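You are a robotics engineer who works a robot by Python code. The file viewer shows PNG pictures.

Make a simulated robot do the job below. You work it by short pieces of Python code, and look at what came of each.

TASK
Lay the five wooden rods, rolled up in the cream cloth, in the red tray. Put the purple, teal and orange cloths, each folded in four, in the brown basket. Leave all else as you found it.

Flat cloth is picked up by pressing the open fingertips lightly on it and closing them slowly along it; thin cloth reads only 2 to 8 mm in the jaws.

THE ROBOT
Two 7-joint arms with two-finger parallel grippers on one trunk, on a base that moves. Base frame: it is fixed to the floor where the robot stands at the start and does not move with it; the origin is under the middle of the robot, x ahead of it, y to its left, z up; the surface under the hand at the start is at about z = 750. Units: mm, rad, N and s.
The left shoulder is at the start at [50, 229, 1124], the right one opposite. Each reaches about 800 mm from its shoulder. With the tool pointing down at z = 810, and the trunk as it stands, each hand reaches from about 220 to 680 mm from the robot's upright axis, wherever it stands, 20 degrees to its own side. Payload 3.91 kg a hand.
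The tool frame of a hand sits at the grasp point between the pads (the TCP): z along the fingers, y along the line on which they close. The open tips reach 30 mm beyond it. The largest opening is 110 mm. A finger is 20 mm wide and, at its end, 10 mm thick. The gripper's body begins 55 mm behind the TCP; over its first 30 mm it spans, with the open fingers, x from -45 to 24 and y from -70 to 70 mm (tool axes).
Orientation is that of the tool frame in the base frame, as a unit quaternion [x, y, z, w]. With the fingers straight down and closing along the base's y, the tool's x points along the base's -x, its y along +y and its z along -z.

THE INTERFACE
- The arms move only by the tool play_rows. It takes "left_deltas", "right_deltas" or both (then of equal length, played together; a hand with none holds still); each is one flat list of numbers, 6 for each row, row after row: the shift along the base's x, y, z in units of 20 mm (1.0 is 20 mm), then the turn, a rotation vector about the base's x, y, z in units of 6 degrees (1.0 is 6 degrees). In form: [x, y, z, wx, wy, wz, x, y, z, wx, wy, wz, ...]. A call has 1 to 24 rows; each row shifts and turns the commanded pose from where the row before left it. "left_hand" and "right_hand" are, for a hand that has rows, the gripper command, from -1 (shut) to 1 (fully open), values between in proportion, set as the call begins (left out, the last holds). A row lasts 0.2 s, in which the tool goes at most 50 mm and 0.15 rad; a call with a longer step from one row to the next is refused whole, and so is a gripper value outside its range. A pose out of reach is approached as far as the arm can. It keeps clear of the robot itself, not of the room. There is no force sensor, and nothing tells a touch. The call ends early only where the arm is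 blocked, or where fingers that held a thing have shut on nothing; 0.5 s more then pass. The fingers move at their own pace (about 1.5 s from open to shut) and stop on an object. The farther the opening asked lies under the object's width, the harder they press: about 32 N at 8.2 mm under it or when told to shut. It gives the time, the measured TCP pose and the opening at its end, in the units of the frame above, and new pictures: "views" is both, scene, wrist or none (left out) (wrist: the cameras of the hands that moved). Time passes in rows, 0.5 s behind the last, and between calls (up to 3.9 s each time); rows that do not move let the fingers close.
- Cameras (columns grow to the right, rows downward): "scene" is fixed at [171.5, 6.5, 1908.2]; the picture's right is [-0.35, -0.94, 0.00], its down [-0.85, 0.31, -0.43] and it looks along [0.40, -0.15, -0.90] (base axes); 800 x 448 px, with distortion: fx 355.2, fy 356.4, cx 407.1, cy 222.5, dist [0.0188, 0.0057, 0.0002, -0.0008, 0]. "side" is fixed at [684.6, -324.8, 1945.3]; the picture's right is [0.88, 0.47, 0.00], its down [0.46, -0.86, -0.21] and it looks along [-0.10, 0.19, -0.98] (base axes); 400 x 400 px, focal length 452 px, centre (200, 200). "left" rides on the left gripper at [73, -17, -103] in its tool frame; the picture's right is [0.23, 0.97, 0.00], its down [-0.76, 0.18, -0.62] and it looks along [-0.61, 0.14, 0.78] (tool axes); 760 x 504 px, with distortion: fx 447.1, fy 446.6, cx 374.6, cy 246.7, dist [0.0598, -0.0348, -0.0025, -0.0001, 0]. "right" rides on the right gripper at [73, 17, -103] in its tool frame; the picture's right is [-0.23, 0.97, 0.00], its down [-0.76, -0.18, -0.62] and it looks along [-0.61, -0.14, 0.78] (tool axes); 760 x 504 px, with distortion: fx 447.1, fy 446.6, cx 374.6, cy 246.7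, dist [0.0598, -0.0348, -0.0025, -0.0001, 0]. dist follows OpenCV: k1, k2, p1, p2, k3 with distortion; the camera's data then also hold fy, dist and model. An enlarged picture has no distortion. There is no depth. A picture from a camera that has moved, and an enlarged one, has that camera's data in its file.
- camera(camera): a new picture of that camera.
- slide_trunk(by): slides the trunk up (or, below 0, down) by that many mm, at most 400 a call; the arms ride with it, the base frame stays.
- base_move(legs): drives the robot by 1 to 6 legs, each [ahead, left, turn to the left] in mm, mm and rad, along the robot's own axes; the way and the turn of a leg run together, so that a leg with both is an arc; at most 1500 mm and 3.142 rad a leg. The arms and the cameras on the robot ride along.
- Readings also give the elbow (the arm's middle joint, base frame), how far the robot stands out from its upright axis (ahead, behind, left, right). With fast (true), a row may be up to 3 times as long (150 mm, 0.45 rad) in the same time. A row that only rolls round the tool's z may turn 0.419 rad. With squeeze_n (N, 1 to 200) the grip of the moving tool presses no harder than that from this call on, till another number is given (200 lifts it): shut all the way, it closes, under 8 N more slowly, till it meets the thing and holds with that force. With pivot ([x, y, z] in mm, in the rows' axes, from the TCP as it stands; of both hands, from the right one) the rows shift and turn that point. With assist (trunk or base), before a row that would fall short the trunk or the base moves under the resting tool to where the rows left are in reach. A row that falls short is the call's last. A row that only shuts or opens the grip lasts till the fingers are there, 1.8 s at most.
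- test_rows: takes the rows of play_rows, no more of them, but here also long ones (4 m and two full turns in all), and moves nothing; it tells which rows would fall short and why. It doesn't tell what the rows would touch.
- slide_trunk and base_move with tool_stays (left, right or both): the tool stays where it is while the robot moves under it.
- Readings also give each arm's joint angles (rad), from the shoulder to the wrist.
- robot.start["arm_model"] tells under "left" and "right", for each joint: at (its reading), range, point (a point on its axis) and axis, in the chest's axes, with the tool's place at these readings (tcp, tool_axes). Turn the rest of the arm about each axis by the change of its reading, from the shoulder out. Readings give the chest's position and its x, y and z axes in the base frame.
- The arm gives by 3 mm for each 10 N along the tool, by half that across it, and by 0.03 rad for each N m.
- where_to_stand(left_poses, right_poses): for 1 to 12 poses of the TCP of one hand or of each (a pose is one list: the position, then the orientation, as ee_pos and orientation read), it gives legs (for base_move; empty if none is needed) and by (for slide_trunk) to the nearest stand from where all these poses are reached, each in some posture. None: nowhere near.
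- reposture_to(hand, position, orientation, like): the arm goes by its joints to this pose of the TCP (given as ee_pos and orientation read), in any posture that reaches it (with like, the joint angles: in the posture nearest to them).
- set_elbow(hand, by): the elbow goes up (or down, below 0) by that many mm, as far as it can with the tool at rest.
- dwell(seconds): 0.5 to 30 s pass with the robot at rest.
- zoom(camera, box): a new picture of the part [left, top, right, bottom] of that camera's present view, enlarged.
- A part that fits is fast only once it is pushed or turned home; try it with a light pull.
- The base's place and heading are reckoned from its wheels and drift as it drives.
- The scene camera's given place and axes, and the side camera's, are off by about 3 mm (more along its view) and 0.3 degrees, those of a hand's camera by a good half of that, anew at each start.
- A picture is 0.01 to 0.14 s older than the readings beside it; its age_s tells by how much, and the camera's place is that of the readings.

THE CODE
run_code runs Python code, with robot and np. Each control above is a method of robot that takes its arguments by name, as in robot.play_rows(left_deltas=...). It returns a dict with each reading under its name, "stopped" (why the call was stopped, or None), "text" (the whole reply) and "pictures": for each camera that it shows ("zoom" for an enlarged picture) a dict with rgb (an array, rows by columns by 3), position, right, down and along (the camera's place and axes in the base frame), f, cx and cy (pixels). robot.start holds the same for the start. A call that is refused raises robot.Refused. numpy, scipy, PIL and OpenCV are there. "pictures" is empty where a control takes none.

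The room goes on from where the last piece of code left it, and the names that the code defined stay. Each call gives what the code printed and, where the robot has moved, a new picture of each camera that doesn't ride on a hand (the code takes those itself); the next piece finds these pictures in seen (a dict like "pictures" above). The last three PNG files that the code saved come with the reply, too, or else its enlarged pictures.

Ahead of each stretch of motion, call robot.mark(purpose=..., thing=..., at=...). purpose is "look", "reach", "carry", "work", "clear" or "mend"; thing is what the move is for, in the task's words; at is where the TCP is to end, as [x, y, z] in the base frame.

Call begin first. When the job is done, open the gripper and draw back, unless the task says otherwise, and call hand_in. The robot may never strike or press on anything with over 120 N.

Request:
begin()

```text
The code runs in /workdir/runs/start0.
time: 0.0
left_ee_pos: [481.8, 104.3, 1243.8]
left_orientation: [-0.001, 1.0, 0.0, -0.001]
left_opening: 110.0
left_joint angles: [2.515, 0.182, -2.238, 1.059, -0.592, 1.747, -2.501]
left_elbow: [241.1, 269.0, 1365.1]
right_ee_pos: [322.3, -268.7, 1337.5]
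right_orientation: [0.004, 1.0, 0.001, 0.002]
right_opening: 110.0
right_joint angles: [-0.086, 2.543, 0.721, 1.421, -0.557, 2.005, -2.609]
right_elbow: [87.9, -392.9, 1385.0]
trunk travel left (down, up): [-344.0, 159.0]
robot x, y, heading: [2.2, -2.1, -0.0]
stands out: [530.0, 300.0, 340.0, 470.0]
chest position: [-0.1, 0.0, 1123.5]
chest axes: [[1.0, 0.0, 0.0], [0.0, 1.0, 0.0], [0.0, 0.0, 1.0]]
at 0 s; pictures: scene, side
```

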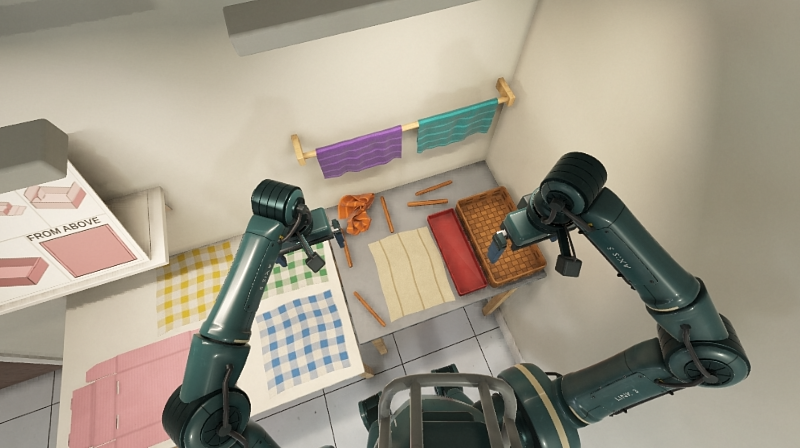

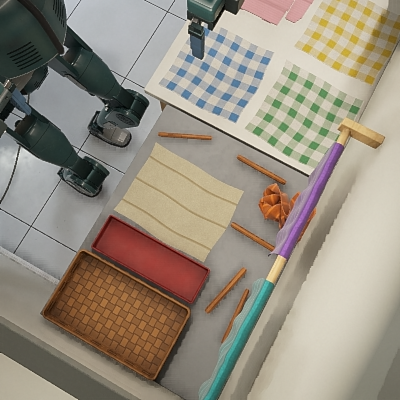

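```python
from PIL import Image
import cv2, json
print(robot.start.keys())
for k,v in robot.start.items():
    if k not in ('pictures','text'): print(k, v)
for k,p in robot.start['pictures'].items():
    print(k,{a:b for a,b in p.items() if a!='rgb'})
z=robot.zoom(camera='scene',box=[280,60,580,360])
print({a:b for a,b in z['pictures']['zoom'].items() if a!='rgb'}, z['pictures']['zoom']['rgb'].shape)
z2=robot.zoom(camera='side',box=[20,100,380,400])
print({a:b for a,b in z2['pictures']['zoom'].items() if a!='rgb'}, z2['pictures']['zoom']['rgb'].shape)
```

```text
dict_keys(['stopped', 'text', 'time', 'left_ee_pos', 'left_orientation', 'left_opening', 'left_joint angles', 'left_elbow', 'right_ee_pos', 'right_orientation', 'right_opening', 'right_joint angles', 'right_elbow', 'trunk travel left (down, up)', 'robot x, y, heading', 'stands out', 'chest position', 'chest axes', 'pictures', 'arm_model'])
stopped None
time 0.0
left_ee_pos [481.8, 104.3, 1243.8]
left_orientation [-0.001, 1.0, 0.0, -0.001]
left_opening 110.0
left_joint angles [2.515, 0.182, -2.238, 1.059, -0.592, 1.747, -2.501]
left_elbow [241.1, 269.0, 1365.1]
right_ee_pos [322.3, -268.7, 1337.5]
right_orientation [0.004, 1.0, 0.001, 0.002]
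right_opening 110.0
right_joint angles [-0.086, 2.543, 0.721, 1.421, -0.557, 2.005, -2.609]
right_elbow [87.9, -392.9, 1385.0]
trunk travel left (down, up) [-344.0, 159.0]
robot x, y, heading [2.2, -2.1, -0.0]
stands out [530.0, 300.0, 340.0, 470.0]
chest position [-0.1, 0.0, 1123.5]
chest axes [[1.0, 0.0, 0.0], [0.0, 1.0, 0.0], [0.0, 0.0, 1.0]]
arm_model {'left': {'at': [2.51467, 0.18134, -2.23699, 1.05959, -0.59236, 1.74673, -2.50193], 'range': [[-1.15192, 2.96706], [-0.40143, 2.56563], [-2.56563, 2.56563], [0.03491, 2.51327], [-2.86234, 2.86234], [-2.00713, 2.00713], [-3.00197, 3.00197]], 'point': [[50.0, 164.6, 0.0], [50.0, 229.0, 0.0], [103.7, 245.8, 74.1], [240.6, 269.4, 242.0], [320.9, 223.9, 275.0], [482.3, 104.3, 310.4], [482.2, 104.2, 255.4]], 'axis': [[0.0, -1.0, 0.0], [-0.8098, 0.0, 0.5867], [-0.577, -0.1803, -0.7966], [0.5713, 0.6078, -0.5515], [-0.7913, 0.5863, -0.1736], [0.5956, 0.8033, -0.0019], [0.0024, 0.0007, 1.0]], 'slides': [False, False, False, False, False, False, False], 'tcp': [481.9, 104.1, 120.4], 'tool_axes': [[-1.0, -0.0017, 0.0024], [-0.0017, 1.0, -0.0007], [-0.0024, -0.0007, -1.0]]}, 'right': {'at': [-0.08622, 2.54294, 0.7203, 1.42122, -0.55693, 2.00503, -2.60874], 'range': [[-1.15192, 2.96706], [-0.40143, 2.56563], [-2.56563, 2.56563], [0.03491, 2.51327], [-2.86234, 2.86234], [-2.00713, 2.00713], [-3.00197, 3.00197]], 'point': [[50.0, -164.6, 0.0], [50.0, -229.0, 0.0], [56.6, -281.4, 76.5], [87.7, -392.8, 261.2], [161.9, -361.9, 317.4], [321.6, -269.1, 404.0], [321.8, -269.0, 349.0]], 'axis': [[0.0, -1.0, 0.0], [-0.9963, 0.0, 0.0862], [0.0712, -0.5636, 0.823], [-0.6207, 0.6208, 0.4789], [0.7827, 0.4549, 0.4248], [-0.5026, 0.8645, 0.0003], [0.0038, 0.0026, -1.0]], 'slides': [False, False, False, False, False, False, False], 'tcp': [322.3, -268.6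, 214.0], 'tool_axes': [[-1.0, 0.0062, -0.0037], [0.0062, 1.0, 0.0026], [0.0038, 0.0026, -1.0]]}}
scene {'position': array([ 171.5,    6.5, 1908.2]), 'right': array([-0.3459, -0.9383,  0.    ]), 'down': array([-0.8484,  0.3128, -0.427 ]), 'along': array([ 0.4006, -0.1477, -0.9043]), 'f': 355.2, 'cx': 407.1, 'cy': 222.5, 'fy': 356.4, 'dist': array([ 0.0188,  0.0057,  0.0002, -0.0008,  0.    ]), 'model': 'radial', 'age_s': 0.043}
right {'position': array([ 249.4, -252.6, 1440.4]), 'right': array([0.2344, 0.9721, 0.0038]), 'down': array([ 0.7573, -0.1851,  0.6262]), 'along': array([ 0.6095, -0.1439, -0.7796]), 'f': 447.1, 'cx': 374.6, 'cy': 246.7, 'fy': 446.6, 'dist': array([ 0.0598, -0.0348, -0.0025, -0.0001,  0.    ]), 'model': 'radial', 'age_s': 0.042}
left {'position': array([ 408.9,   85.9, 1346.1]), 'right': array([-2.276e-01,  9.738e-01,  1.000e-04]), 'down': array([0.7625, 0.1781, 0.622 ]), 'along': array([ 0.6057,  0.1416, -0.783 ]), 'f': 447.1, 'cx': 374.6, 'cy': 246.7, 'fy': 446.6, 'dist': array([ 0.0598, -0.0348, -0.0025, -0.0001,  0.    ]), 'model': 'radial', 'age_s': 0.021}
side {'position': array([ 684.6, -324.8, 1945.3]), 'right': array([0.8806, 0.4738, 0.    ]), 'down': array([ 0.4628, -0.8603, -0.2139]), 'along': array([-0.1013,  0.1884, -0.9769]), 'f': 451.7, 'cx': 200.0, 'cy': 200.0, 'age_s': 0.031}
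{'position': array([ 171.5,    6.5, 1908.2]), 'right': array([-0.3459, -0.9383,  0.    ]), 'down': array([-0.8484,  0.3128, -0.427 ]), 'along': array([ 0.4006, -0.1477, -0.9043]), 'f': 534.0, 'cx': 365.7, 'cy': 242.5, 'age_s': 0.043} (448, 800, 3)
{'position': array([ 684.6, -324.8, 1945.3]), 'right': array([0.8806, 0.4738, 0.    ]), 'down': array([ 0.4628, -0.8603, -0.2139]), 'along': array([-0.1013,  0.1884, -0.9769]), 'f': 501.9, 'cx': 200.0, 'cy': 177.8, 'age_s': 0.031} (400, 400, 3)
at 0 s; pictures: 002_zoom.png, 003_zoom.png
```

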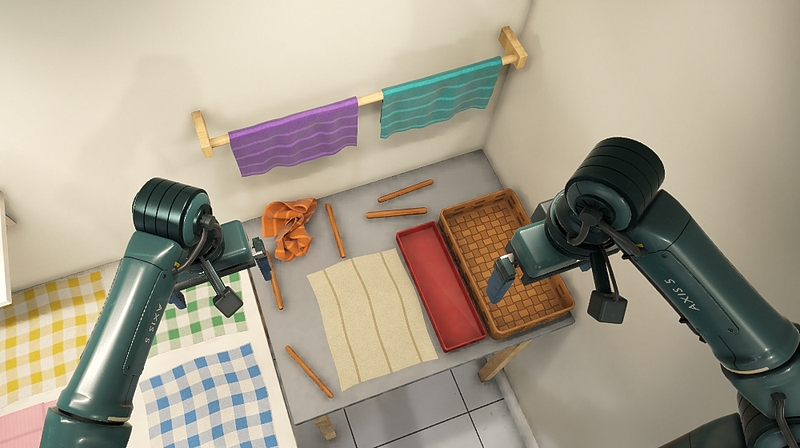

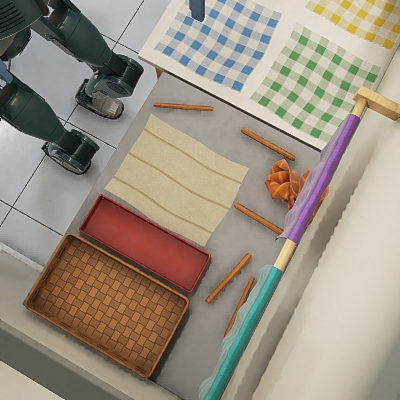

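```python
import numpy as np
from scipy.spatial.transform import Rotation as R
def save(p,name):
    Image.fromarray(np.asarray(p['rgb']).astype(np.uint8)).save(name)
L0=robot.camera(camera='left')['pictures']['left']; R0=robot.camera(camera='right')['pictures']['right']
save(L0,'l.png'); save(R0,'r.png')
Z1=robot.zoom(camera='scene',box=[320,160,560,340])['pictures']['zoom']; save(Z1,'z1.png')
```

```text
at 0 s; pictures: l.png, r.png, z1.png
```

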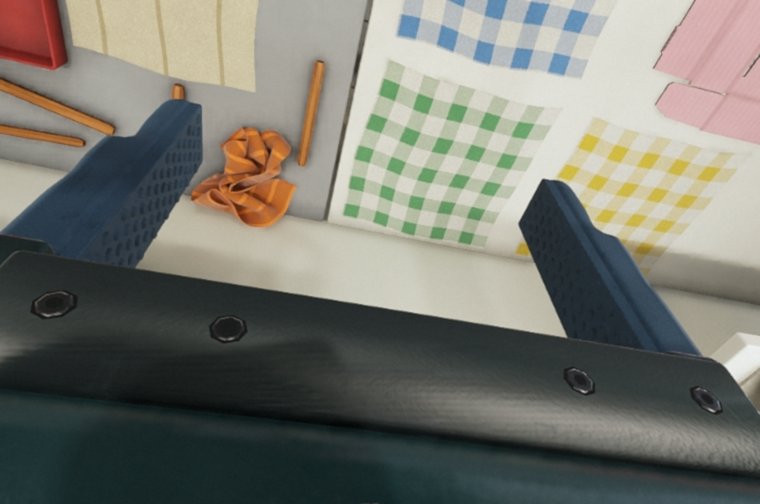

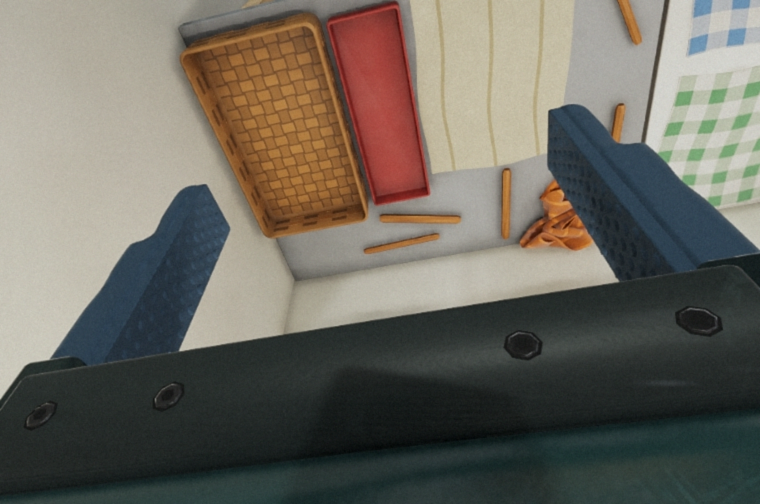

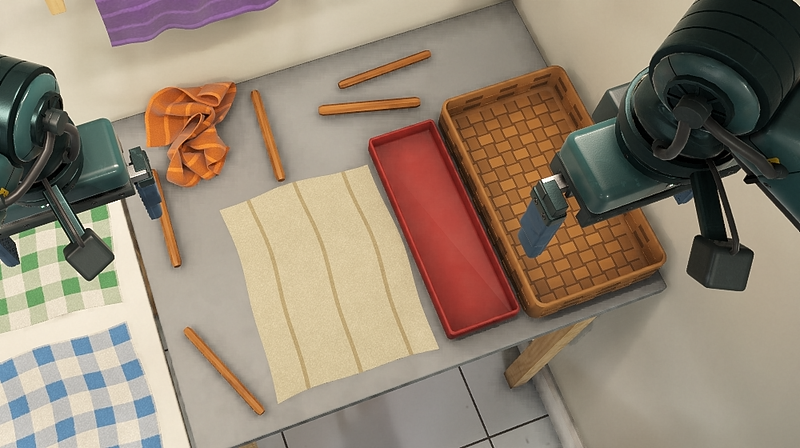

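```python
def ray(p,u,v):
    f=p['f']; fy=p.get('fy',f)
    if 'dist' in p and p['dist'] is not None:
        K=np.array([[f,0,p['cx']],[0,fy,p['cy']],[0,0,1.]])
        x,y=cv2.undistortPoints(np.array([[[u,v]]],float),K,np.asarray(p['dist'],float))[0,0]
    else: x,y=(u-p['cx'])/f,(v-p['cy'])/fy
    d=np.asarray(p['along'])+x*np.asarray(p['right'])+y*np.asarray(p['down'])
    return np.asarray(p['position'],float),d/np.linalg.norm(d)
def onz(p,u,v,z=750):
    o,d=ray(p,u,v); return o+d*(z-o[2])/d[2]
def onx(p,u,v,x):
    o,d=ray(p,u,v); return o+d*(x-o[0])/d[0]
def proj(p,P):
    P=np.asarray(P,float); q=P-np.asarray(p['position'])
    z=q@np.asarray(p['along']); x=(q@np.asarray(p['right']))/z; y=(q@np.asarray(p['down']))/z
    if 'dist' in p and p['dist'] is not None:
        k1,k2,p1,p2,k3=p['dist']; r2=x*x+y*y; s=1+k1*r2+k2*r2*r2+k3*r2**3
        x,y=x*s+2*p1*x*y+p2*(r2+2*x*x), y*s+p1*(r2+2*y*y)+2*p2*x*y
    return np.stack([p['f']*x+p['cx'],p.get('fy',p['f'])*y+p['cy']],-1)
def tri(*obs):
    A=np.zeros((3,3));b=np.zeros(3);rs=[]
    for p,u,v in obs:
        o,d=ray(p,u,v);M=np.eye(3)-np.outer(d,d);A+=M;b+=M@o;rs.append((o,M))
    X=np.linalg.solve(A,b)
    return np.round(X,1),[round(float(np.linalg.norm(M@(X-o))),1) for o,M in rs]
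def ortho(p,z=750,xr=(250,900),yr=(-700,250),s=1.0,grid=50,name=None):
    # picture: up = +x, left = +y
    xs=np.arange(xr[1],xr[0],-1/s); ys=np.arange(yr[1],yr[0],-1/s)
    Y,X=np.meshgrid(ys,xs)
    uv=proj(p,np.stack([X,Y,np.full_like(X,z)],-1)).astype(np.float32)
    im=cv2.remap(np.ascontiguousarray(p['rgb']).astype(np.uint8),uv[...,0],uv[...,1],cv2.INTER_CUBIC)
    if grid:
        ov=im.copy()
        for x in range(int(np.ceil(xr[0]/grid)*grid),int(xr[1]),grid):
            r=int(round((xr[1]-x)*s)); cv2.line(ov,(0,r),(im.shape[1],r),(0,0,255),1)
        for y in range(int(np.ceil(yr[0]/grid)*grid),int(yr[1]),grid):
            c=int(round((yr[1]-y)*s)); cv2.line(ov,(c,0),(c,im.shape[0]),(0,0,255),1)
        im=cv2.addWeighted(im,.75,ov,.25,0)
        for x in range(int(np.ceil(xr[0]/grid)*grid),int(xr[1]),grid):
            r=int(round((xr[1]-x)*s)); cv2.putText(im,str(x),(0,r-2),cv2.FONT_HERSHEY_SIMPLEX,.38,(0,0,160),1,cv2.LINE_AA)
        for y in range(int(np.ceil(yr[0]/grid)*grid),int(yr[1]),grid):
            c=int(round((yr[1]-y)*s)); cv2.putText(im,str(y),(c+1,11),cv2.FONT_HERSHEY_SIMPLEX,.38,(0,0,160),1,cv2.LINE_AA)
    if name: Image.fromarray(im).save(name)
    return im
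S0=robot.start['pictures']['scene']; D0=robot.start['pictures']['side']
Z2=z2['pictures']['zoom']
ortho(Z1,name='o1.png',s=1.1); ortho(Z2,name='o2.png',s=1.1); ortho(R0,name='o3.png',s=1.1)
```

```text
at 0 s; pictures: o1.png, o2.png, o3.png
```

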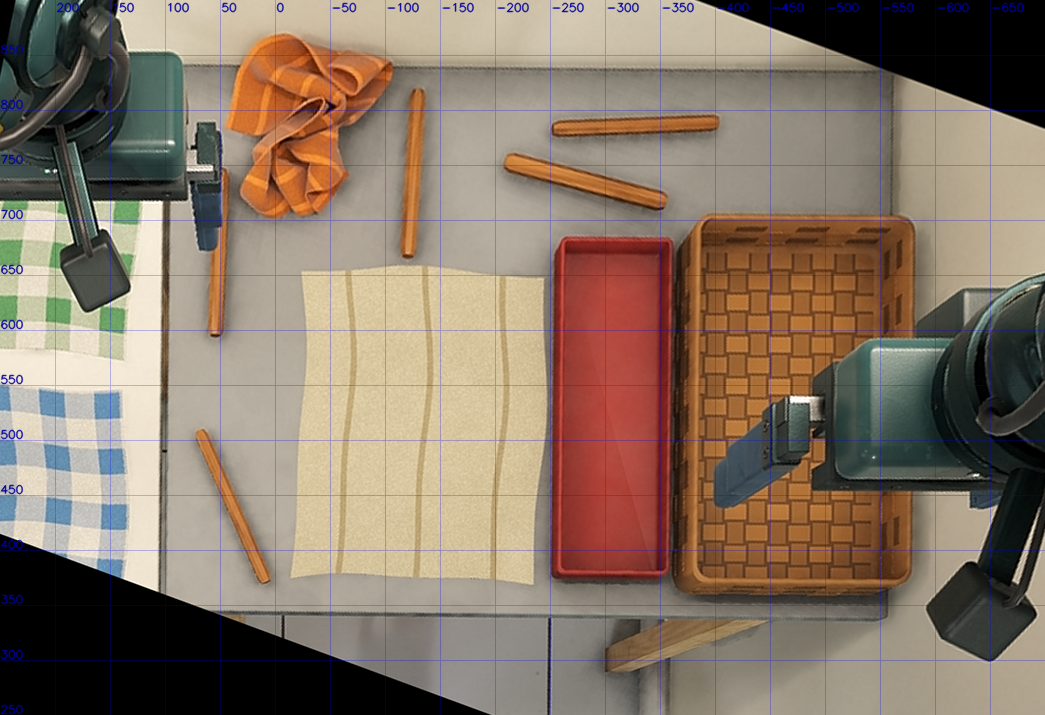

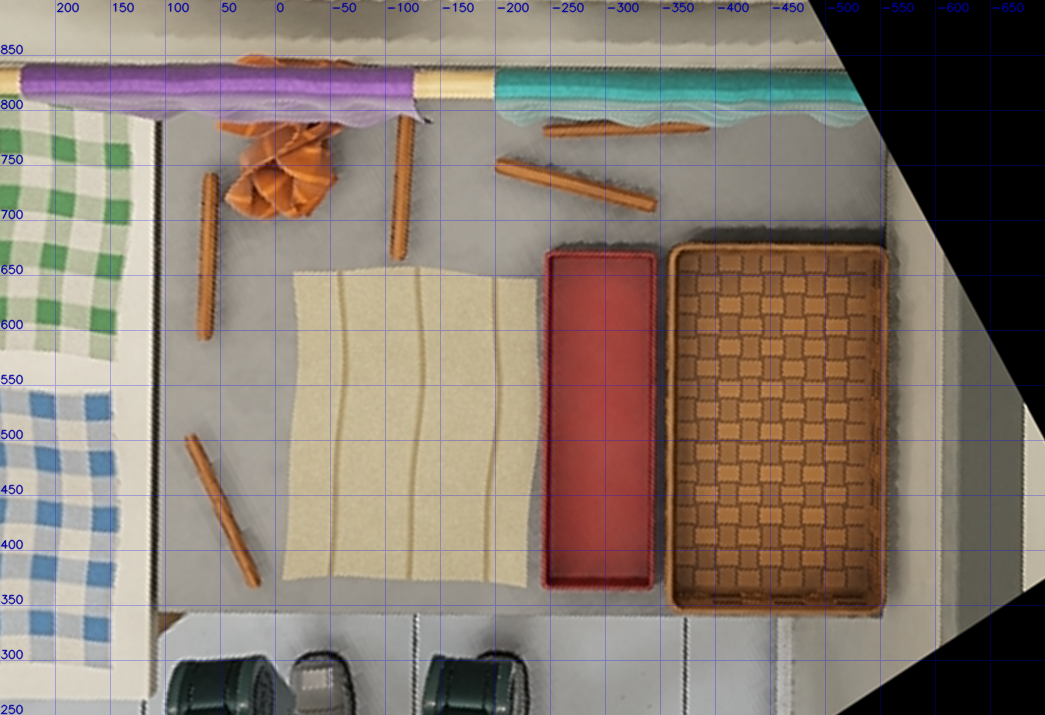

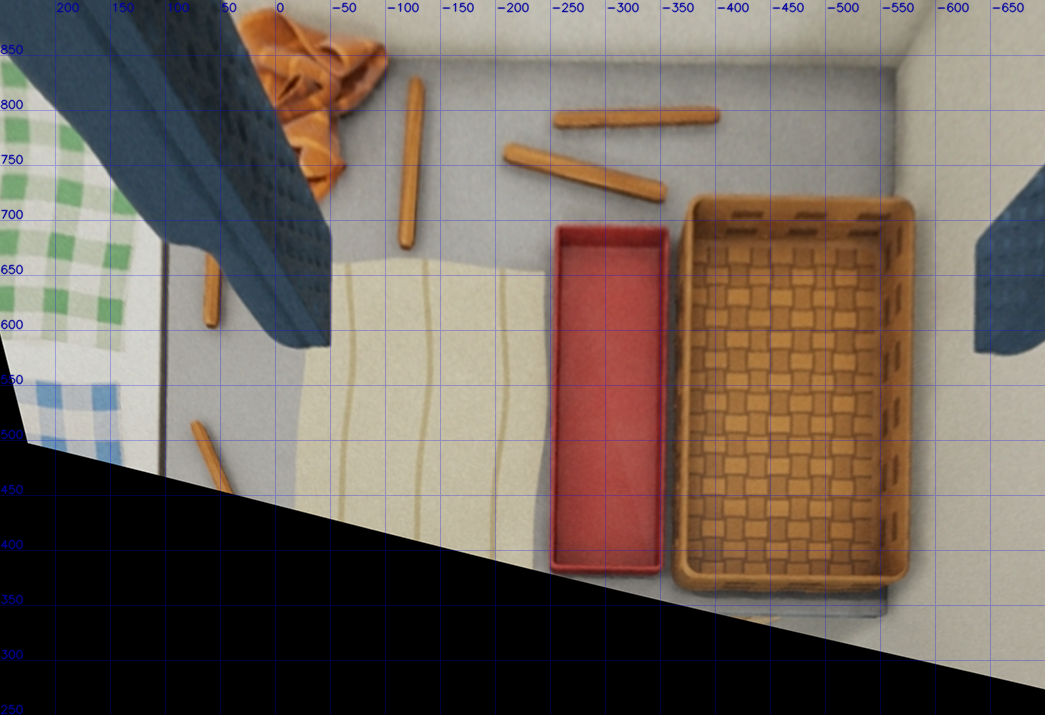

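```python
Za=robot.zoom(camera='scene',box=[285,70,525,204])['pictures']['zoom']; save(Za,'za.png')
Zb=robot.zoom(camera='side',box=[250,100,400,290])['pictures']['zoom']; save(Zb,'zb.png')
Zc=robot.zoom(camera='side',box=[170,240,330,400])['pictures']['zoom']; save(Zc,'zc.png')
```

```text
at 0 s; pictures: za.png, zb.png, zc.png
```

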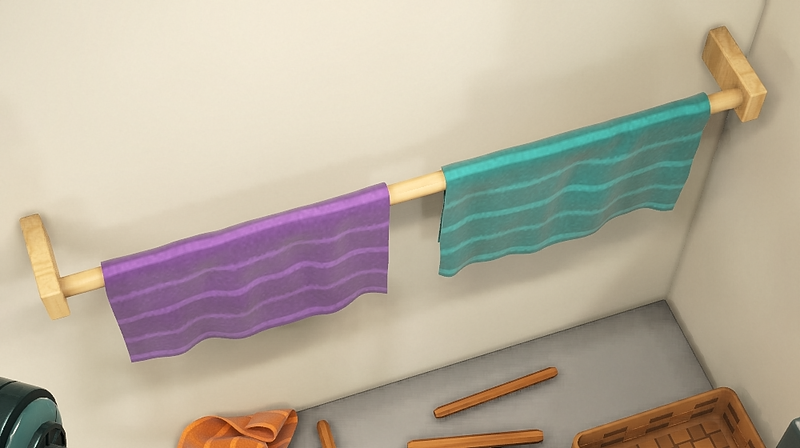

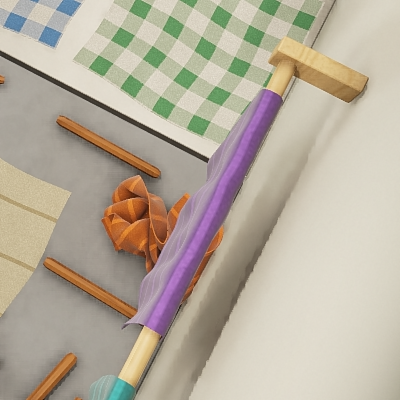

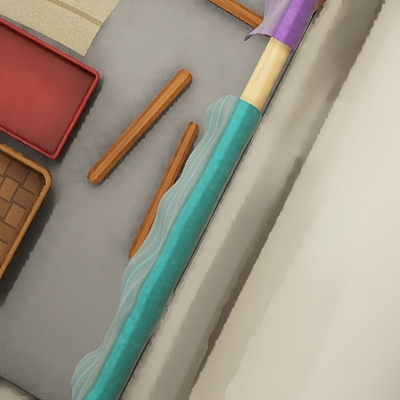

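```python
print('purple left end rail', tri((Za,103,273),(Zb,273,94)))
print('purple right end rail', tri((Za,388,194),(Zb,153,331)))
print('teal left end', tri((Za,444,178),(Zc,251,104)))
print('purple hem right', tri((Za,387,292),(Zb,122,327)))
print('purple hem left', tri((Za,132,361),(Zb,240,118)))
print('teal hem left', tri((Za,440,274),(Zc,236,97)))
print('bracket left front top', tri((Za,51,297),(Zb,276,47)))
for x in (780,790):
  print(x,[np.round(onx(Za,u,v,x)) for u,v in [(103,273),(388,194),(444,178),(710,103),(132,361),(387,292),(440,274),(673,208),(438,243)]])
# table corners, tray, basket
print('cream', tri((Z1,221,210),(Z2,248,168)), tri((Z1,278,402),(Z2,150,114)),tri((Z1,438,348),(Z2,103,189)),tri((Z1,367,165),(Z2,205,246)))
print('tray', tri((Z1,370,140),(Z2,211,255)), tri((Z1,447,337),(Z2,101,195)),tri((Z1,519,313),(Z2,79,233)),tri((Z1,433,120),(Z2,193,294)))
print('basket', tri((Z1,442,104),(Z2,189,299)), tri((Z1,536,308),(Z2,67,235)),tri((Z1,665,260),(Z2,24,305)),tri((Z1,558,67),(Z2,149,378)))
```

```text
purple left end rail (array([ 777.6,   37.4, 1155.5]), [3.7, 3.7])
purple right end rail (array([ 776.2, -196.7, 1152.1]), [3.7, 3.7])
teal left end (array([ 775.8, -244.7, 1152.2]), [3.9, 3.9])
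purple hem right (array([ 761.8, -188.9, 1041.1]), [3.7, 3.7])
purple hem left (array([ 769.4,   44.4, 1048.3]), [8.7, 8.7])
teal hem left (array([ 773.5, -237.6, 1032.5]), [9.7, 9.7])
bracket left front top (array([ 762.5,   77.7, 1161.7]), [1.2, 1.2])
780 [array([ 780.,   35., 1149.]), array([ 780., -202., 1144.]), array([ 780., -251., 1144.]), array([ 780., -494., 1141.]), array([ 780.,   38., 1023.]), array([ 780., -199., 1011.]), array([ 780., -251., 1014.]), array([ 780., -489., 1006.]), array([ 780., -247., 1060.])]
790 [array([ 790.,   35., 1136.]), array([ 790., -205., 1132.]), array([ 790., -255., 1131.]), array([ 790., -502., 1128.]), array([ 790.,   39., 1009.]), array([ 790., -202.,  996.]), array([ 790., -255.,  999.]), array([ 790., -497.,  991.]), array([ 790., -252., 1046.])]
cream (array([650.8, -22.8, 760. ]), [3.8, 3.8]) (array([375.1, -13.6, 761.7]), [1.2, 1.2]) (array([ 368.3, -231.5,  758.1]), [0.7, 0.7]) (array([ 646.9, -238.6,  755.3]), [4.7, 4.7])
tray (array([ 670. , -251.6,  782.6]), [4.0, 4.0]) (array([ 375. , -246.5,  769.4]), [0.1, 0.1]) (array([ 373.3, -349.5,  761.3]), [0.7, 0.7]) (array([ 674. , -349.5,  772.1]), [5.8, 5.8])
basket (array([ 673.1, -360.2,  813.9]), [3.3, 3.3]) (array([ 363.4, -363.2,  800. ]), [2.2, 2.2]) (array([ 362.4, -540.7,  812.7]), [1.0, 1.0]) (array([ 676.2, -546. ,  801.7]), [3.2, 3.2])
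at 0 s; pictures: none, as the robot has not moved
```

```python
Zd=robot.zoom(camera='side',box=[0,0,220,220])['pictures']['zoom']; save(Zd,'zd.png')
Ze=robot.zoom(camera='scene',box=[290,270,590,448])['pictures']['zoom']; save(Ze,'ze.png')
def Rdown(yaw=0,tilt=0,tdir=0):
    # yaw about z (deg); then lean so the fingers point toward azimuth tdir by tilt
    R0_=R.from_quat([0,1,0,0])
    ax=np.array([np.sin(np.radians(tdir)),-np.cos(np.radians(tdir)),0])
    return R.from_rotvec(ax*np.radians(tilt))*R.from_euler('z',yaw,degrees=True)*R0_
def pose(p,r): return [float(a) for a in p]+[float(a) for a in r.as_quat()]
print(Rdown(0,30,0).as_matrix().round(2))
r=robot.where_to_stand(right_poses=[pose([785,-320,778],Rdown(90,30,0)),pose([735,-275,778],Rdown(75,30,0)),pose([500,-130,780],Rdown(0))])
print(r['text'])
r=robot.where_to_stand(right_poses=[pose([785,-320,778],Rdown(90,30,0))])
print(r['text'])
r=robot.where_to_stand(left_poses=[pose([740,-120,778],Rdown(0,30,0))])
print(r['text'])
```

```text
[[-0.87  0.    0.5 ]
 [ 0.    1.    0.  ]
 [-0.5   0.   -0.87]]
legs: [[75.0, -150.0, 0.0], [0.0, 0.0, 0.524]]
by: 0.0
legs: [[75.0, -150.0, 0.0], [0.0, 0.0, 0.524]]
by: 0.0
legs: [[150.0, -225.0, 0.0]]
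by: -100.0
at 0 s; pictures: scene, side, zd.png, ze.png
```

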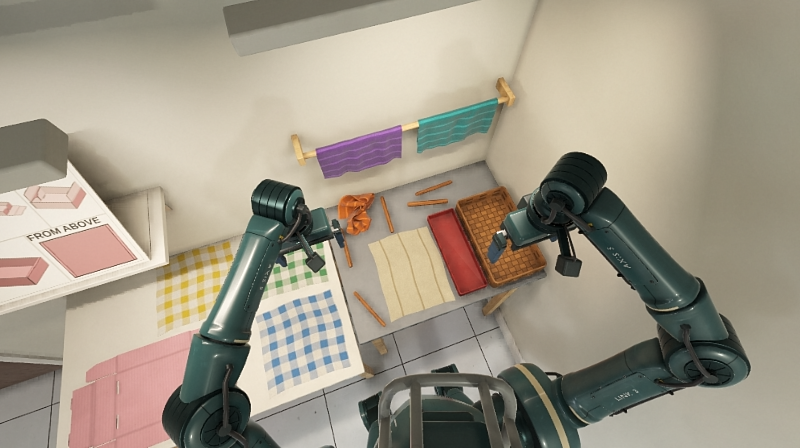

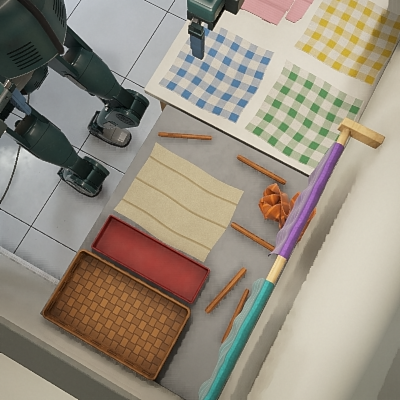

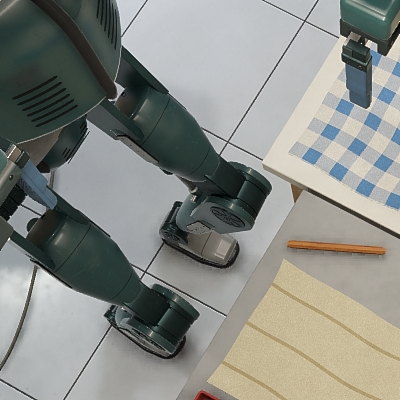

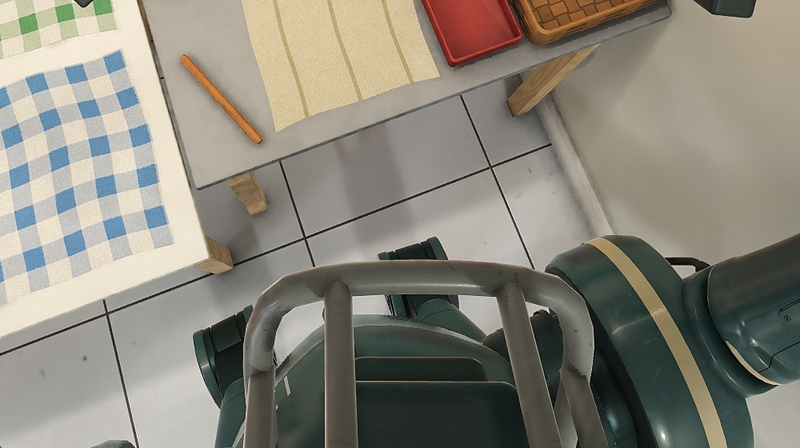

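```python
print('left knee', tri((Ze,222,318),(Zd,262,188)))
print('right knee', tri((Ze,410,250),(Zd,188,308)))
print('white table leg foot', onz(Ze,228,268,0), 'grey leg foot', onz(Ze,258,211,0), 'right leg', onz(Ze,515,110,0))
print('white table corner', tri((Ze,210,257),(Zd,263,166)))
print('skirting', onz(Ze,545,140,0), onz(Ze,595,230,0))
AM=robot.start['arm_model']
def fk(hand,q,chest=None):
    m=AM[hand]; Rm=np.eye(3); t=np.zeros(3); pts=[]; axs=[]
    for i in range(7):
        p0=np.array(m['point'][i]); a0=np.array(m['axis'][i]); a0=a0/np.linalg.norm(a0)
        pts.append(Rm@p0+t); axs.append(Rm@a0)
        Ri=R.from_rotvec(a0*(q[i]-m['at'][i])).as_matrix()
        t=t+Rm@(p0-Ri@p0); Rm=Rm@Ri
    tcp=Rm@np.array(m['tcp'])+t
    Rt=Rm@np.array(m['tool_axes']).T
    c=np.zeros(3) if chest is None else np.asarray(chest)
    return tcp+c,Rt,np.array(pts)+c,np.array(axs)
for h in ('left','right'):
    t,Rt,pts,axs=fk(h,robot.start[h+'_joint angles'],robot.start['chest position']); print(t,Rt.round(3),pts.round(0))
    t,Rt,pts,axs=fk(h,np.zeros(7)); print('zero',t.round(0),Rt.round(2),pts.round(0),axs.round(2))
r=robot.test_rows(left_deltas=[0,-3,-22,0,0,0]); print(r['text']); print(r.keys())
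```

```text
left knee (array([210. , 141.4, 533.8]), [11.0, 11.0])
right knee (array([ 205. , -126.8,  540.1]), [17.9, 17.9])
white table leg foot [295.51051853 143.76512493   0.        ] grey leg foot [374.11862685  55.88971812   0.        ] right leg [ 376.97167177 -509.16024776    0.        ]
white table corner (array([267.7, 109.3, 746.4]), [3.4, 3.4])
skirting [ 300.63326702 -540.5572209     0.        ] [ 110.99452685 -555.81789382    0.        ]
[ 481.94680872  104.62301563 1244.10020484] [[-1.    -0.004 -0.002]
 [-0.004  1.    -0.001]
 [ 0.002 -0.001 -1.   ]] [[  50.  165. 1124.]
 [  50.  229. 1124.]
 [ 104.  246. 1198.]
 [ 240.  270. 1366.]
 [ 321.  224. 1399.]
 [ 482.  105. 1434.]
 [ 482.  105. 1379.]]
zero [  50.  229. -800.] [[-1.  0.  0.]
 [-0.  1. -0.]
 [-0. -0. -1.]] [[  50.  165.    0.]
 [  50.  229.    0.]
 [  50.  229.  -93.]
 [  70.  229. -310.]
 [  50.  229. -406.]
 [  50.  229. -610.]
 [  50.  229. -665.]] [[ 0. -1.  0.]
 [ 1.  0. -0.]
 [-0.  0.  1.]
 [ 0. -1.  0.]
 [-0.  0.  1.]
 [-0. -1.  0.]
 [-0.  0.  1.]]
[ 322.12190496 -268.46543267 1337.71673843] [[-1.     0.005  0.005]
 [ 0.005  1.     0.003]
 [-0.005  0.003 -1.   ]] [[  50. -165. 1124.]
 [  50. -229. 1124.]
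 [  56. -281. 1200.]
 [  88. -393. 1385.]
 [ 162. -362. 1441.]
 [ 321. -269. 1528.]
 [ 322. -269. 1473.]]
zero [  50. -229. -800.] [[-1. -0. -0.]
 [-0.  1.  0.]
 [ 0.  0. -1.]] [[  50. -165.    0.]
 [  50. -229.    0.]
 [  50. -229.  -93.]
 [  70. -229. -310.]
 [  50. -229. -406.]
 [  50. -229. -610.]
 [  50. -229. -665.]] [[ 0. -1.  0.]
 [-1.  0.  0.]
 [-0.  0. -1.]
 [-0. -1. -0.]
 [-0.  0. -1.]
 [ 0. -1. -0.]
 [-0.  0. -1.]]
every row is in reach
dict_keys(['stopped', 'text', 'every row is in reach', 'pictures'])
at 0 s; pictures: scene, side
```

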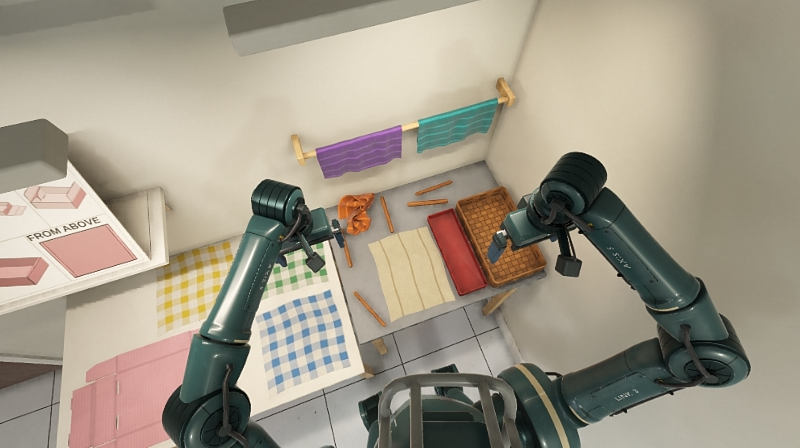

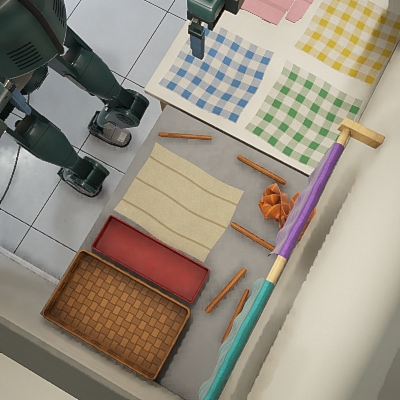

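```python
def ony(p,u,v,y):
    o,d=ray(p,u,v); return o+d*(y-o[1])/d[1]
print('skirt foot',[onz(Ze,u,v,0).round(0) for u,v in [(535,112),(553,146),(580,200),(597,234)]])
print('wall corner',[onx(S0,u,v,840).round(0) for u,v in [(486,160),(515,75),(540,5)]])
print('shelf',[onx(S0,u,v,840).round(0) for u,v in [(163,187),(172,210)]])
zs=onx(S0,163,187,840)[2]; print([onz(S0,u,v,zs).round(0) for u,v in [(168,263),(0,310)]])
print('lamp',[onx(S0,u,v,840).round(0) for u,v in [(240,56),(478,2),(68,180)]])
Zf=robot.zoom(camera='scene',box=[470,130,800,448])['pictures']['zoom']; save(Zf,'zf.png')
Zg=robot.zoom(camera='scene',box=[210,165,370,285])['pictures']['zoom']; save(Zg,'zg.png')
Zh=robot.zoom(camera='scene',box=[325,180,405,245])['pictures']['zoom']; save(Zh,'zh.png')
```

```text
skirt foot [array([ 359., -546.,    0.]), array([ 284., -551.,    0.]), array([ 171., -554.,    0.]), array([ 103., -556.,    0.])]
wall corner [array([ 840., -575.,  735.]), array([ 840., -574., 1154.]), array([ 840., -577., 1358.])]
shelf [array([ 840.,  433., 1107.]), array([ 840.,  471., 1003.])]
[array([ 622.,  437., 1107.]), array([ 636.,  775., 1107.])]
lamp [array([ 840.,  108., 1413.]), array([ 840., -406., 1405.]), array([ 840.,  568., 1214.])]
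at 0 s; pictures: zf.png, zg.png, zh.png
```

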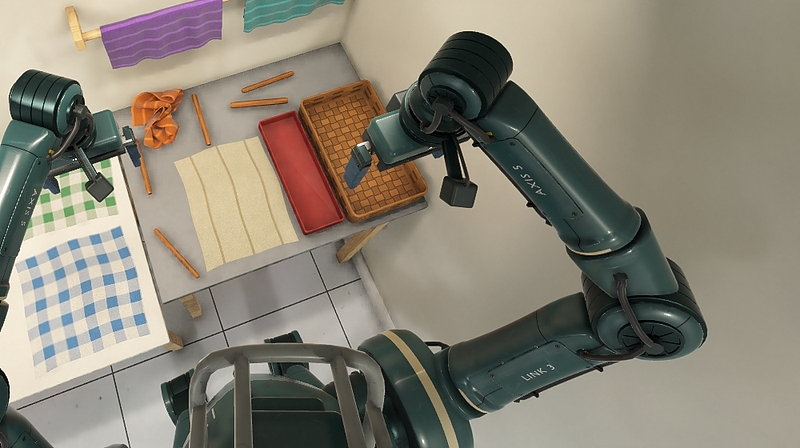

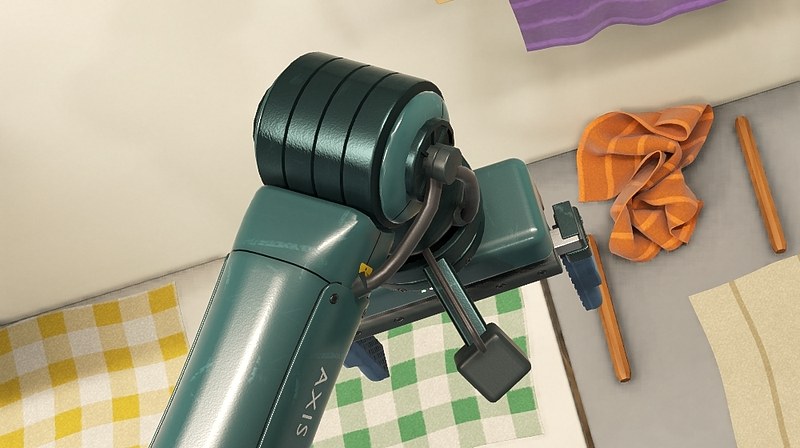

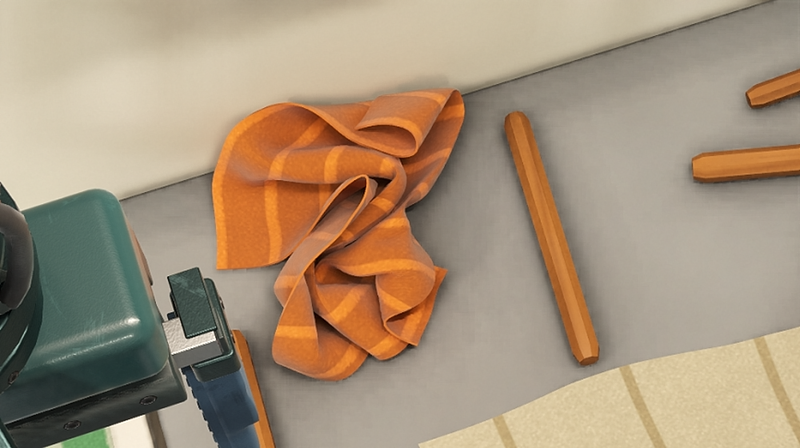

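```python
from scipy.optimize import least_squares
def base_T(b):  # x,y,heading(rad),chest z
    return R.from_euler('z',b[2]).as_matrix(), np.array([b[0],b[1],b[3]])
def fkw(hand,q,b):
    Rb,tb=base_T(b); t,Rt,pts,axs=fk(hand,q)
    return Rb@t+tb,Rb@Rt,pts@Rb.T+tb,axs@Rb.T
def jac(hand,q,b):
    t,Rt,pts,axs=fkw(hand,q,b)
    J=np.zeros((6,7))
    for i in range(7): J[:3,i]=np.cross(axs[i],t-pts[i])/300; J[3:,i]=axs[i]
    return J,t,Rt,pts
def ik(hand,p,r,b,q0,it=60):
    rg=np.array(AM[hand]['range']); q=np.array(q0,float); Rm=r.as_matrix()
    for k in range(it):
        J,t,Rt,pts=jac(hand,q,b)
        e=np.r_[(np.asarray(p)-t)/300,R.from_matrix(Rm@Rt.T).as_rotvec()]
        if np.linalg.norm(e)<1e-4: break
        dq=J.T@np.linalg.solve(J@J.T+1e-3*np.eye(6),e)
        fr=~(((q<=rg[:,0]+1e-6)&(dq<0))|((q>=rg[:,1]-1e-6)&(dq>0)))
        if not fr.all():
            J=J*fr; dq=J.T@np.linalg.solve(J@J.T+1e-3*np.eye(6),e)
        n=np.abs(dq).max()
        if n>.3: dq*=.3/n
        q=np.clip(q+dq,rg[:,0],rg[:,1])
    return q,np.linalg.norm(e),pts
def allik(hand,p,r,b,n=60,seed=0):
    rng=np.random.default_rng(seed); rg=np.array(AM[hand]['range']); out=[]
    for k in range(n):
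        q,e,pts=ik(hand,p,r,b,rng.uniform(rg[:,0],rg[:,1]))
        if e<2e-3: out.append((q,pts[3],np.minimum(q-rg[:,0],rg[:,1]-q).min()))
    return out
np.set_printoptions(suppress=True,linewidth=160,precision=2)
bA=[30,-20,np.radians(35),1123.5]
for yaw in (90,-90):
    print('yaw',yaw)
    sol=allik('right',[680,-290,900],Rdown(yaw,12,0),bA,n=50)
    for q,el,m in sorted(sol,key=lambda s:(s[0][5]>0,s[1][2])): print(q,el.round(0),round(m,2))
```

```text
yaw 90
[ 1.2   0.1   1.34  1.6  -1.02 -1.71 -2.53] [ 466.  -55. 1016.] 0.3
[ 2.57  1.71 -2.57  1.6   1.34 -1.4  -1.  ] [ 376. -434. 1087.] 0.0
[ 2.46  1.69 -2.48  1.6   1.36 -1.37 -0.99] [ 377. -434. 1094.] 0.09
[-0.69  1.45  0.67  1.6   1.36 -1.37 -0.99] [ 377. -434. 1095.] 0.46
[-0.84  1.47  0.79  1.6   1.39 -1.35 -0.99] [ 377. -435. 1102.] 0.31
[-1.15  1.49  1.07  1.6   1.42 -1.31 -0.98] [ 378. -435. 1112.] 0.0
[ 1.4   1.64 -1.53  1.6   1.46 -1.27 -0.97] [ 379. -434. 1125.] 0.74
[ 0.78  1.66 -0.96  1.6   1.51 -1.22 -0.97] [ 381. -432. 1139.] 0.79
[ 2.    0.22  2.08  1.6  -1.83 -0.89 -2.65] [ 477.  -90. 1239.] 0.35
[ 2.09  0.27  2.16  1.6  -1.96 -0.79 -2.61] [ 473. -111. 1260.] 0.39
[ 2.31  0.45  2.36  1.6  -2.43 -0.57 -2.35] [ 459. -178. 1298.] 0.21
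[ 0.22  0.84  0.51  1.6  -2.5   1.96  1.78] [ 387. -338.  931.] 0.05
[ 0.21  0.84  0.5   1.6  -2.49  1.95  1.79] [ 387. -340.  933.] 0.05
[0.85 0.24 1.02 1.6  2.57 1.99 0.89] [ 442. -122.  935.] 0.02
[ 0.04  1.05  0.41  1.6  -2.21  1.78  1.97] [ 378. -389.  977.] 0.22
[1.13 0.12 1.27 1.6  2.2  1.78 0.65] [462. -65. 997.] 0.23
[1.15 0.11 1.3  1.6  2.18 1.75 0.64] [ 464.  -61. 1004.] 0.25
[ 2.57  1.71 -2.56  1.6  -1.8   1.4   2.14] [ 376. -434. 1087.] 0.0
[-0.7   1.45  0.68  1.6  -1.77  1.37  2.15] [ 377. -434. 1095.] 0.45
[-0.86  1.47  0.81  1.6  -1.75  1.34  2.16] [ 377. -435. 1103.] 0.29
[-0.96  1.48  0.89  1.6  -1.74  1.33  2.16] [ 378. -435. 1106.] 0.19
[ 1.66  1.64 -1.77  1.6  -1.7   1.28  2.17] [ 379. -434. 1119.] 0.72
[1.62 0.09 1.73 1.6  1.72 1.31 0.46] [ 480.  -41. 1135.] 0.49
[1.83 0.14 1.93 1.6  1.5  1.08 0.45] [ 480.  -61. 1196.] 0.54
[2.11 0.28 2.18 1.6  1.15 0.77 0.55] [ 472. -115. 1264.] 0.39
[-0.68  2.55 -0.66  1.6   0.2   0.48  1.16] [ 446. -232. 1308.] 0.02
yaw -90
[ 0.27  0.77  0.54  1.6   0.54 -2.    1.71] [ 391. -319.  921.] 0.01
[ 0.95  0.19  1.12  1.6  -0.72 -1.92  0.79] [450. -96. 956.] 0.09
[ 1.05  0.14  1.21  1.6  -0.85 -1.84  0.7 ] [457. -77. 979.] 0.17
[ 1.3   0.08  1.44  1.6  -1.13 -1.62  0.56] [ 471.  -45. 1045.] 0.39
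[ 2.45  1.69 -2.47  1.6   1.36 -1.37  2.15] [ 377. -434. 1095.] 0.09
[ 2.15  1.66 -2.22  1.6   1.4  -1.33  2.16] [ 378. -435. 1107.] 0.35
[-1.11  1.49  1.03  1.6   1.42 -1.32  2.16] [ 378. -435. 1111.] 0.05
[-1.15  1.49  1.07  1.6   1.42 -1.31  2.16] [ 378. -435. 1112.] 0.0
[ 1.87  1.65 -1.96  1.6   1.43 -1.3   2.16] [ 378. -435. 1115.] 0.6
[-0.23  2.03 -0.39  1.6   1.97 -0.79  2.09] [ 403. -382. 1245.] 0.54
[ 2.23  0.37  2.29  1.6  -2.22 -0.65  0.66] [ 465. -150. 1286.] 0.28
[-0.56  2.41 -0.57  1.6   2.86 -0.48  1.53] [ 435. -278. 1305.] 0.0
[-0.56  2.42 -0.57  1.6   2.86 -0.48  1.52] [ 435. -277. 1305.] 0.0
[ 0.86  0.23  1.03  1.6   2.55  1.98 -2.27] [ 443. -118.  937.] 0.03
[ 0.86  0.23  1.04  1.6   2.55  1.98 -2.27] [ 444. -118.  938.] 0.03
[ 0.89  0.22  1.06  1.6   2.51  1.96 -2.29] [ 446. -111.  943.] 0.05
[ 0.02  1.07  0.4   1.6  -2.19  1.76 -1.16] [ 378. -393.  983.] 0.24
[-0.2   1.27  0.39  1.6  -1.97  1.57 -1.05] [ 375. -422. 1037.] 0.43
[-0.33  1.35  0.43  1.6  -1.89  1.49 -1.02] [ 375. -429. 1062.] 0.52
[ 2.57  1.71 -2.57  1.6  -1.8   1.4  -1.  ] [ 376. -434. 1087.] 0.0
[-0.58  1.43  0.58  1.6  -1.8   1.4  -1.  ] [ 376. -434. 1087.] 0.58
[-0.63  1.44  0.62  1.6  -1.79  1.38 -0.99] [ 377. -434. 1091.] 0.52
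[ 1.48  0.07  1.6   1.6   1.85  1.45 -2.65] [ 477.  -38. 1095.] 0.35
[ 2.14  1.66 -2.21  1.6  -1.74  1.33 -0.98] [ 378. -435. 1107.] 0.35
[ 1.88  1.65 -1.97  1.6  -1.71  1.3  -0.98] [ 378. -435. 1114.] 0.59
[ 1.72  1.64 -1.82  1.6  -1.7   1.29 -0.98] [ 379. -434. 1118.] 0.72
[ 1.6   1.64 -1.72  1.6  -1.69  1.28 -0.98] [ 379. -434. 1121.] 0.73
[ 1.36  1.64 -1.49  1.6  -1.68  1.26 -0.97] [ 380. -434. 1125.] 0.74
[ 2.01  0.22  2.09  1.6   1.3   0.89 -2.65] [ 476.  -91. 1240.] 0.35
[ 2.03  0.23  2.11  1.6   1.27  0.87 -2.64] [ 476.  -95. 1245.] 0.36
[-0.69  2.56 -0.67  1.6   0.25  0.48 -2.01] [ 448. -228. 1308.] 0.0
[ 2.5   0.63  2.51  1.6   0.06  0.47 -1.87] [ 443. -245. 1308.] 0.06
[-0.66  2.53 -0.65  1.6   0.13  0.47 -1.93] [ 445. -238. 1308.] 0.04
at 0 s; pictures: none, as the robot has not moved
```

```python
from scipy.spatial.transform import Slerp
ST=dict(robot.start); CMD={}
def sync(h=None):
    for k in ([h] if h else ['left','right']):
        CMD[k]=(np.array(ST[k+'_ee_pos'],float),R.from_quat(ST[k+'_orientation']))
sync()
def upd(r):
    for k,v in r.items():
        if k not in('pictures',): ST[k]=v
    return r
def bnow():
    ax=np.array(ST['chest axes']); c=ST['chest position']
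    return [c[0],c[1],float(np.arctan2(ax[0][1],ax[0][0])),c[2]]
def show(hs=('left','right')):
    for h in hs:
        p=np.array(ST[h+'_ee_pos']); rr=R.from_quat(ST[h+'_orientation'])
        print(h,p,'err',(p-CMD[h][0]).round(1),'rot err',np.degrees((rr*CMD[h][1].inv()).as_rotvec()).round(1),'open',ST[h+'_opening'],'elbow',ST[h+'_elbow'],'q',np.round(ST[h+'_joint angles'],2))
    print('t',ST['time'],'base',ST['robot x, y, heading'],'chest',ST['chest position'],'stopped',ST['stopped'])
def plan(W,v=40,w=0.13,sm=2.0):
    # W: {hand:[(pos,rot),...]}; v: mm per row (one value or one per segment)
    n=len(next(iter(W.values()))); vs=list(v) if np.ndim(v) else [v]*n
    P={h:[CMD[h][0]]+[np.array(a[0],float) for a in W[h]] for h in W}
    Q={}
    for h in W:
        Q[h]=[CMD[h][1]]
        for a in W[h]: Q[h].append(a[1] if a[1] is not None else Q[h][-1])
    T=[0]
    for i in range(n):
        c=max(max(np.linalg.norm(P[h][i+1]-P[h][i])/vs[i],(Q[h][i+1]*Q[h][i].inv()).magnitude()/w) for h in W)
        T.append(T[-1]+max(c,1e-3))
    T=np.array(T); N=max(1,int(np.ceil(T[-1]+sm-1e-6)))
    if N>sm: T=T*(N-sm)/T[-1]
    out={}
    off=np.linspace(-sm,0,21)
    for h in W:
        sl=Slerp(T,R.concatenate(Q[h])); Pp=np.array(P[h]); ps=[];qs=[]
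        for k in range(1,N+1):
            tt=np.clip(k+off,0,T[-1])
            ps.append(np.array([np.interp(tt,T,Pp[:,j]).mean() for j in range(3)])); qs.append(sl(tt).mean())
        ps[-1]=Pp[-1]; qs[-1]=Q[h][-1]
        out[h]=(ps,qs)
    return out
def rows_of(h,ps,qs):
    p,q=CMD[h]; rows=[]
    for a,b in zip(ps,qs):
        rows.append(np.r_[(a-p)/20,np.degrees((b*q.inv()).as_rotvec())/6]); p,q=a,b
    return np.array(rows)
def predict(pl,verbose=True):
    b=bnow()
    for h,(ps,qs) in pl.items():
        q=np.array(ST[h+'_joint angles']); el=[];es=[]
        for a,r_ in zip(ps,qs):
            q,e,pts=ik(h,a,r_,b,q); el.append(pts[3]); es.append(e)
        el=np.array(el)
        if verbose: print('pred',h,'rows',len(ps),'q',q.round(2),'elbow',el[-1].round(0),'min y',el[:,1].min().round(0),'max err',round(max(es),3))
def test(pl):
    kw={h+'_deltas':[float(a) for a in rows_of(h,*pl[h])[:24].ravel()] for h in pl}
    print('test:',robot.test_rows(**kw)['text'])
def G(wd): return float(np.clip(2*wd/110-1,-1,1))
def play(pl,lo=None,ro=None,views='none',hold=0,**kw):
    rows={h:np.vstack([rows_of(h,*pl[h]),np.zeros((hold,6))]) for h in pl}; N=len(next(iter(rows.values())))
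    nch=int(np.ceil(N/24)); idx=np.array_split(np.arange(N),nch)
    for ci,ii in enumerate(idx):
        a={h+'_deltas':[float(x) for x in rows[h][ii].ravel()] for h in pl}
        if ci==0:
            if lo is not None: a['left_hand']=G(lo)
            if ro is not None: a['right_hand']=G(ro)
        if ci==nch-1 and views!='none': a['views']=views
        r=upd(robot.play_rows(**a,**kw))
        k=min(ii[-1],len(next(iter(pl.values()))[0])-1)
        for h in pl: CMD[h]=(pl[h][0][k],pl[h][1][k])
        if r['stopped']:
            print('STOPPED',r['text']); 
            for h in pl: sync(h)
            raise RuntimeError('stopped')
    return r
def go(L=None,Rr=None,v=40,w=0.13,sm=2.0,lo=None,ro=None,views='none',hold=0,dry=False,**kw):
    W={}
    if L is not None: W['left']=L
    if Rr is not None: W['right']=Rr
    pl=plan(W,v,w,sm)
    if dry: predict(pl); test(pl); return pl
    return play(pl,lo,ro,views,hold,**kw)
def grip(lo=None,ro=None,n=1,views='none',**kw):
    pl={h:([CMD[h][0]]*n,[CMD[h][1]]*n) for h,o in (('left',lo),('right',ro)) if o is not None}
    return play(pl,lo,ro,views,**kw)
def leg_to(x,y,hd):
    bx,by,bh=ST['robot x, y, heading']; bh=bnow()[2]; th=hd-bh
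    d=np.array([x-bx,y-by]); a=-(bh+th/2); s=np.sinc(th/2/np.pi)
    v=np.array([[np.cos(a),-np.sin(a)],[np.sin(a),np.cos(a)]])@d/s
    return [float(v[0]),float(v[1]),float(th)]
bA=[35,-20,np.radians(33),1123.5]
tgt=[600,-270,960]; rt=Rdown(76,8,0)
sol=allik('right',tgt,rt,bA,n=120)
q0=np.array(ST['right_joint angles'])
for q,el,m in sorted(sol,key=lambda s:s[1][2]):
    if q[1]<1.4 and q[5]>0 and q[2]<0:
        tr=[fkw('right',q0+(q-q0)*s,bA) for s in np.linspace(0,1,21)]
        T_=np.array([t[0] for t in tr]); E=np.array([t[2][3] for t in tr]); Wr=np.array([t[2][5] for t in tr])
        print(q,el.round(0),round(m,2),'tcp max',T_.max(0).round(0),'min',T_.min(0).round(0),'elb miny',E[:,1].min().round(0),'wrist',Wr.max(0).round(0),Wr.min(0).round(0))
```

```text
at 0 s; pictures: none, as the robot has not moved
```

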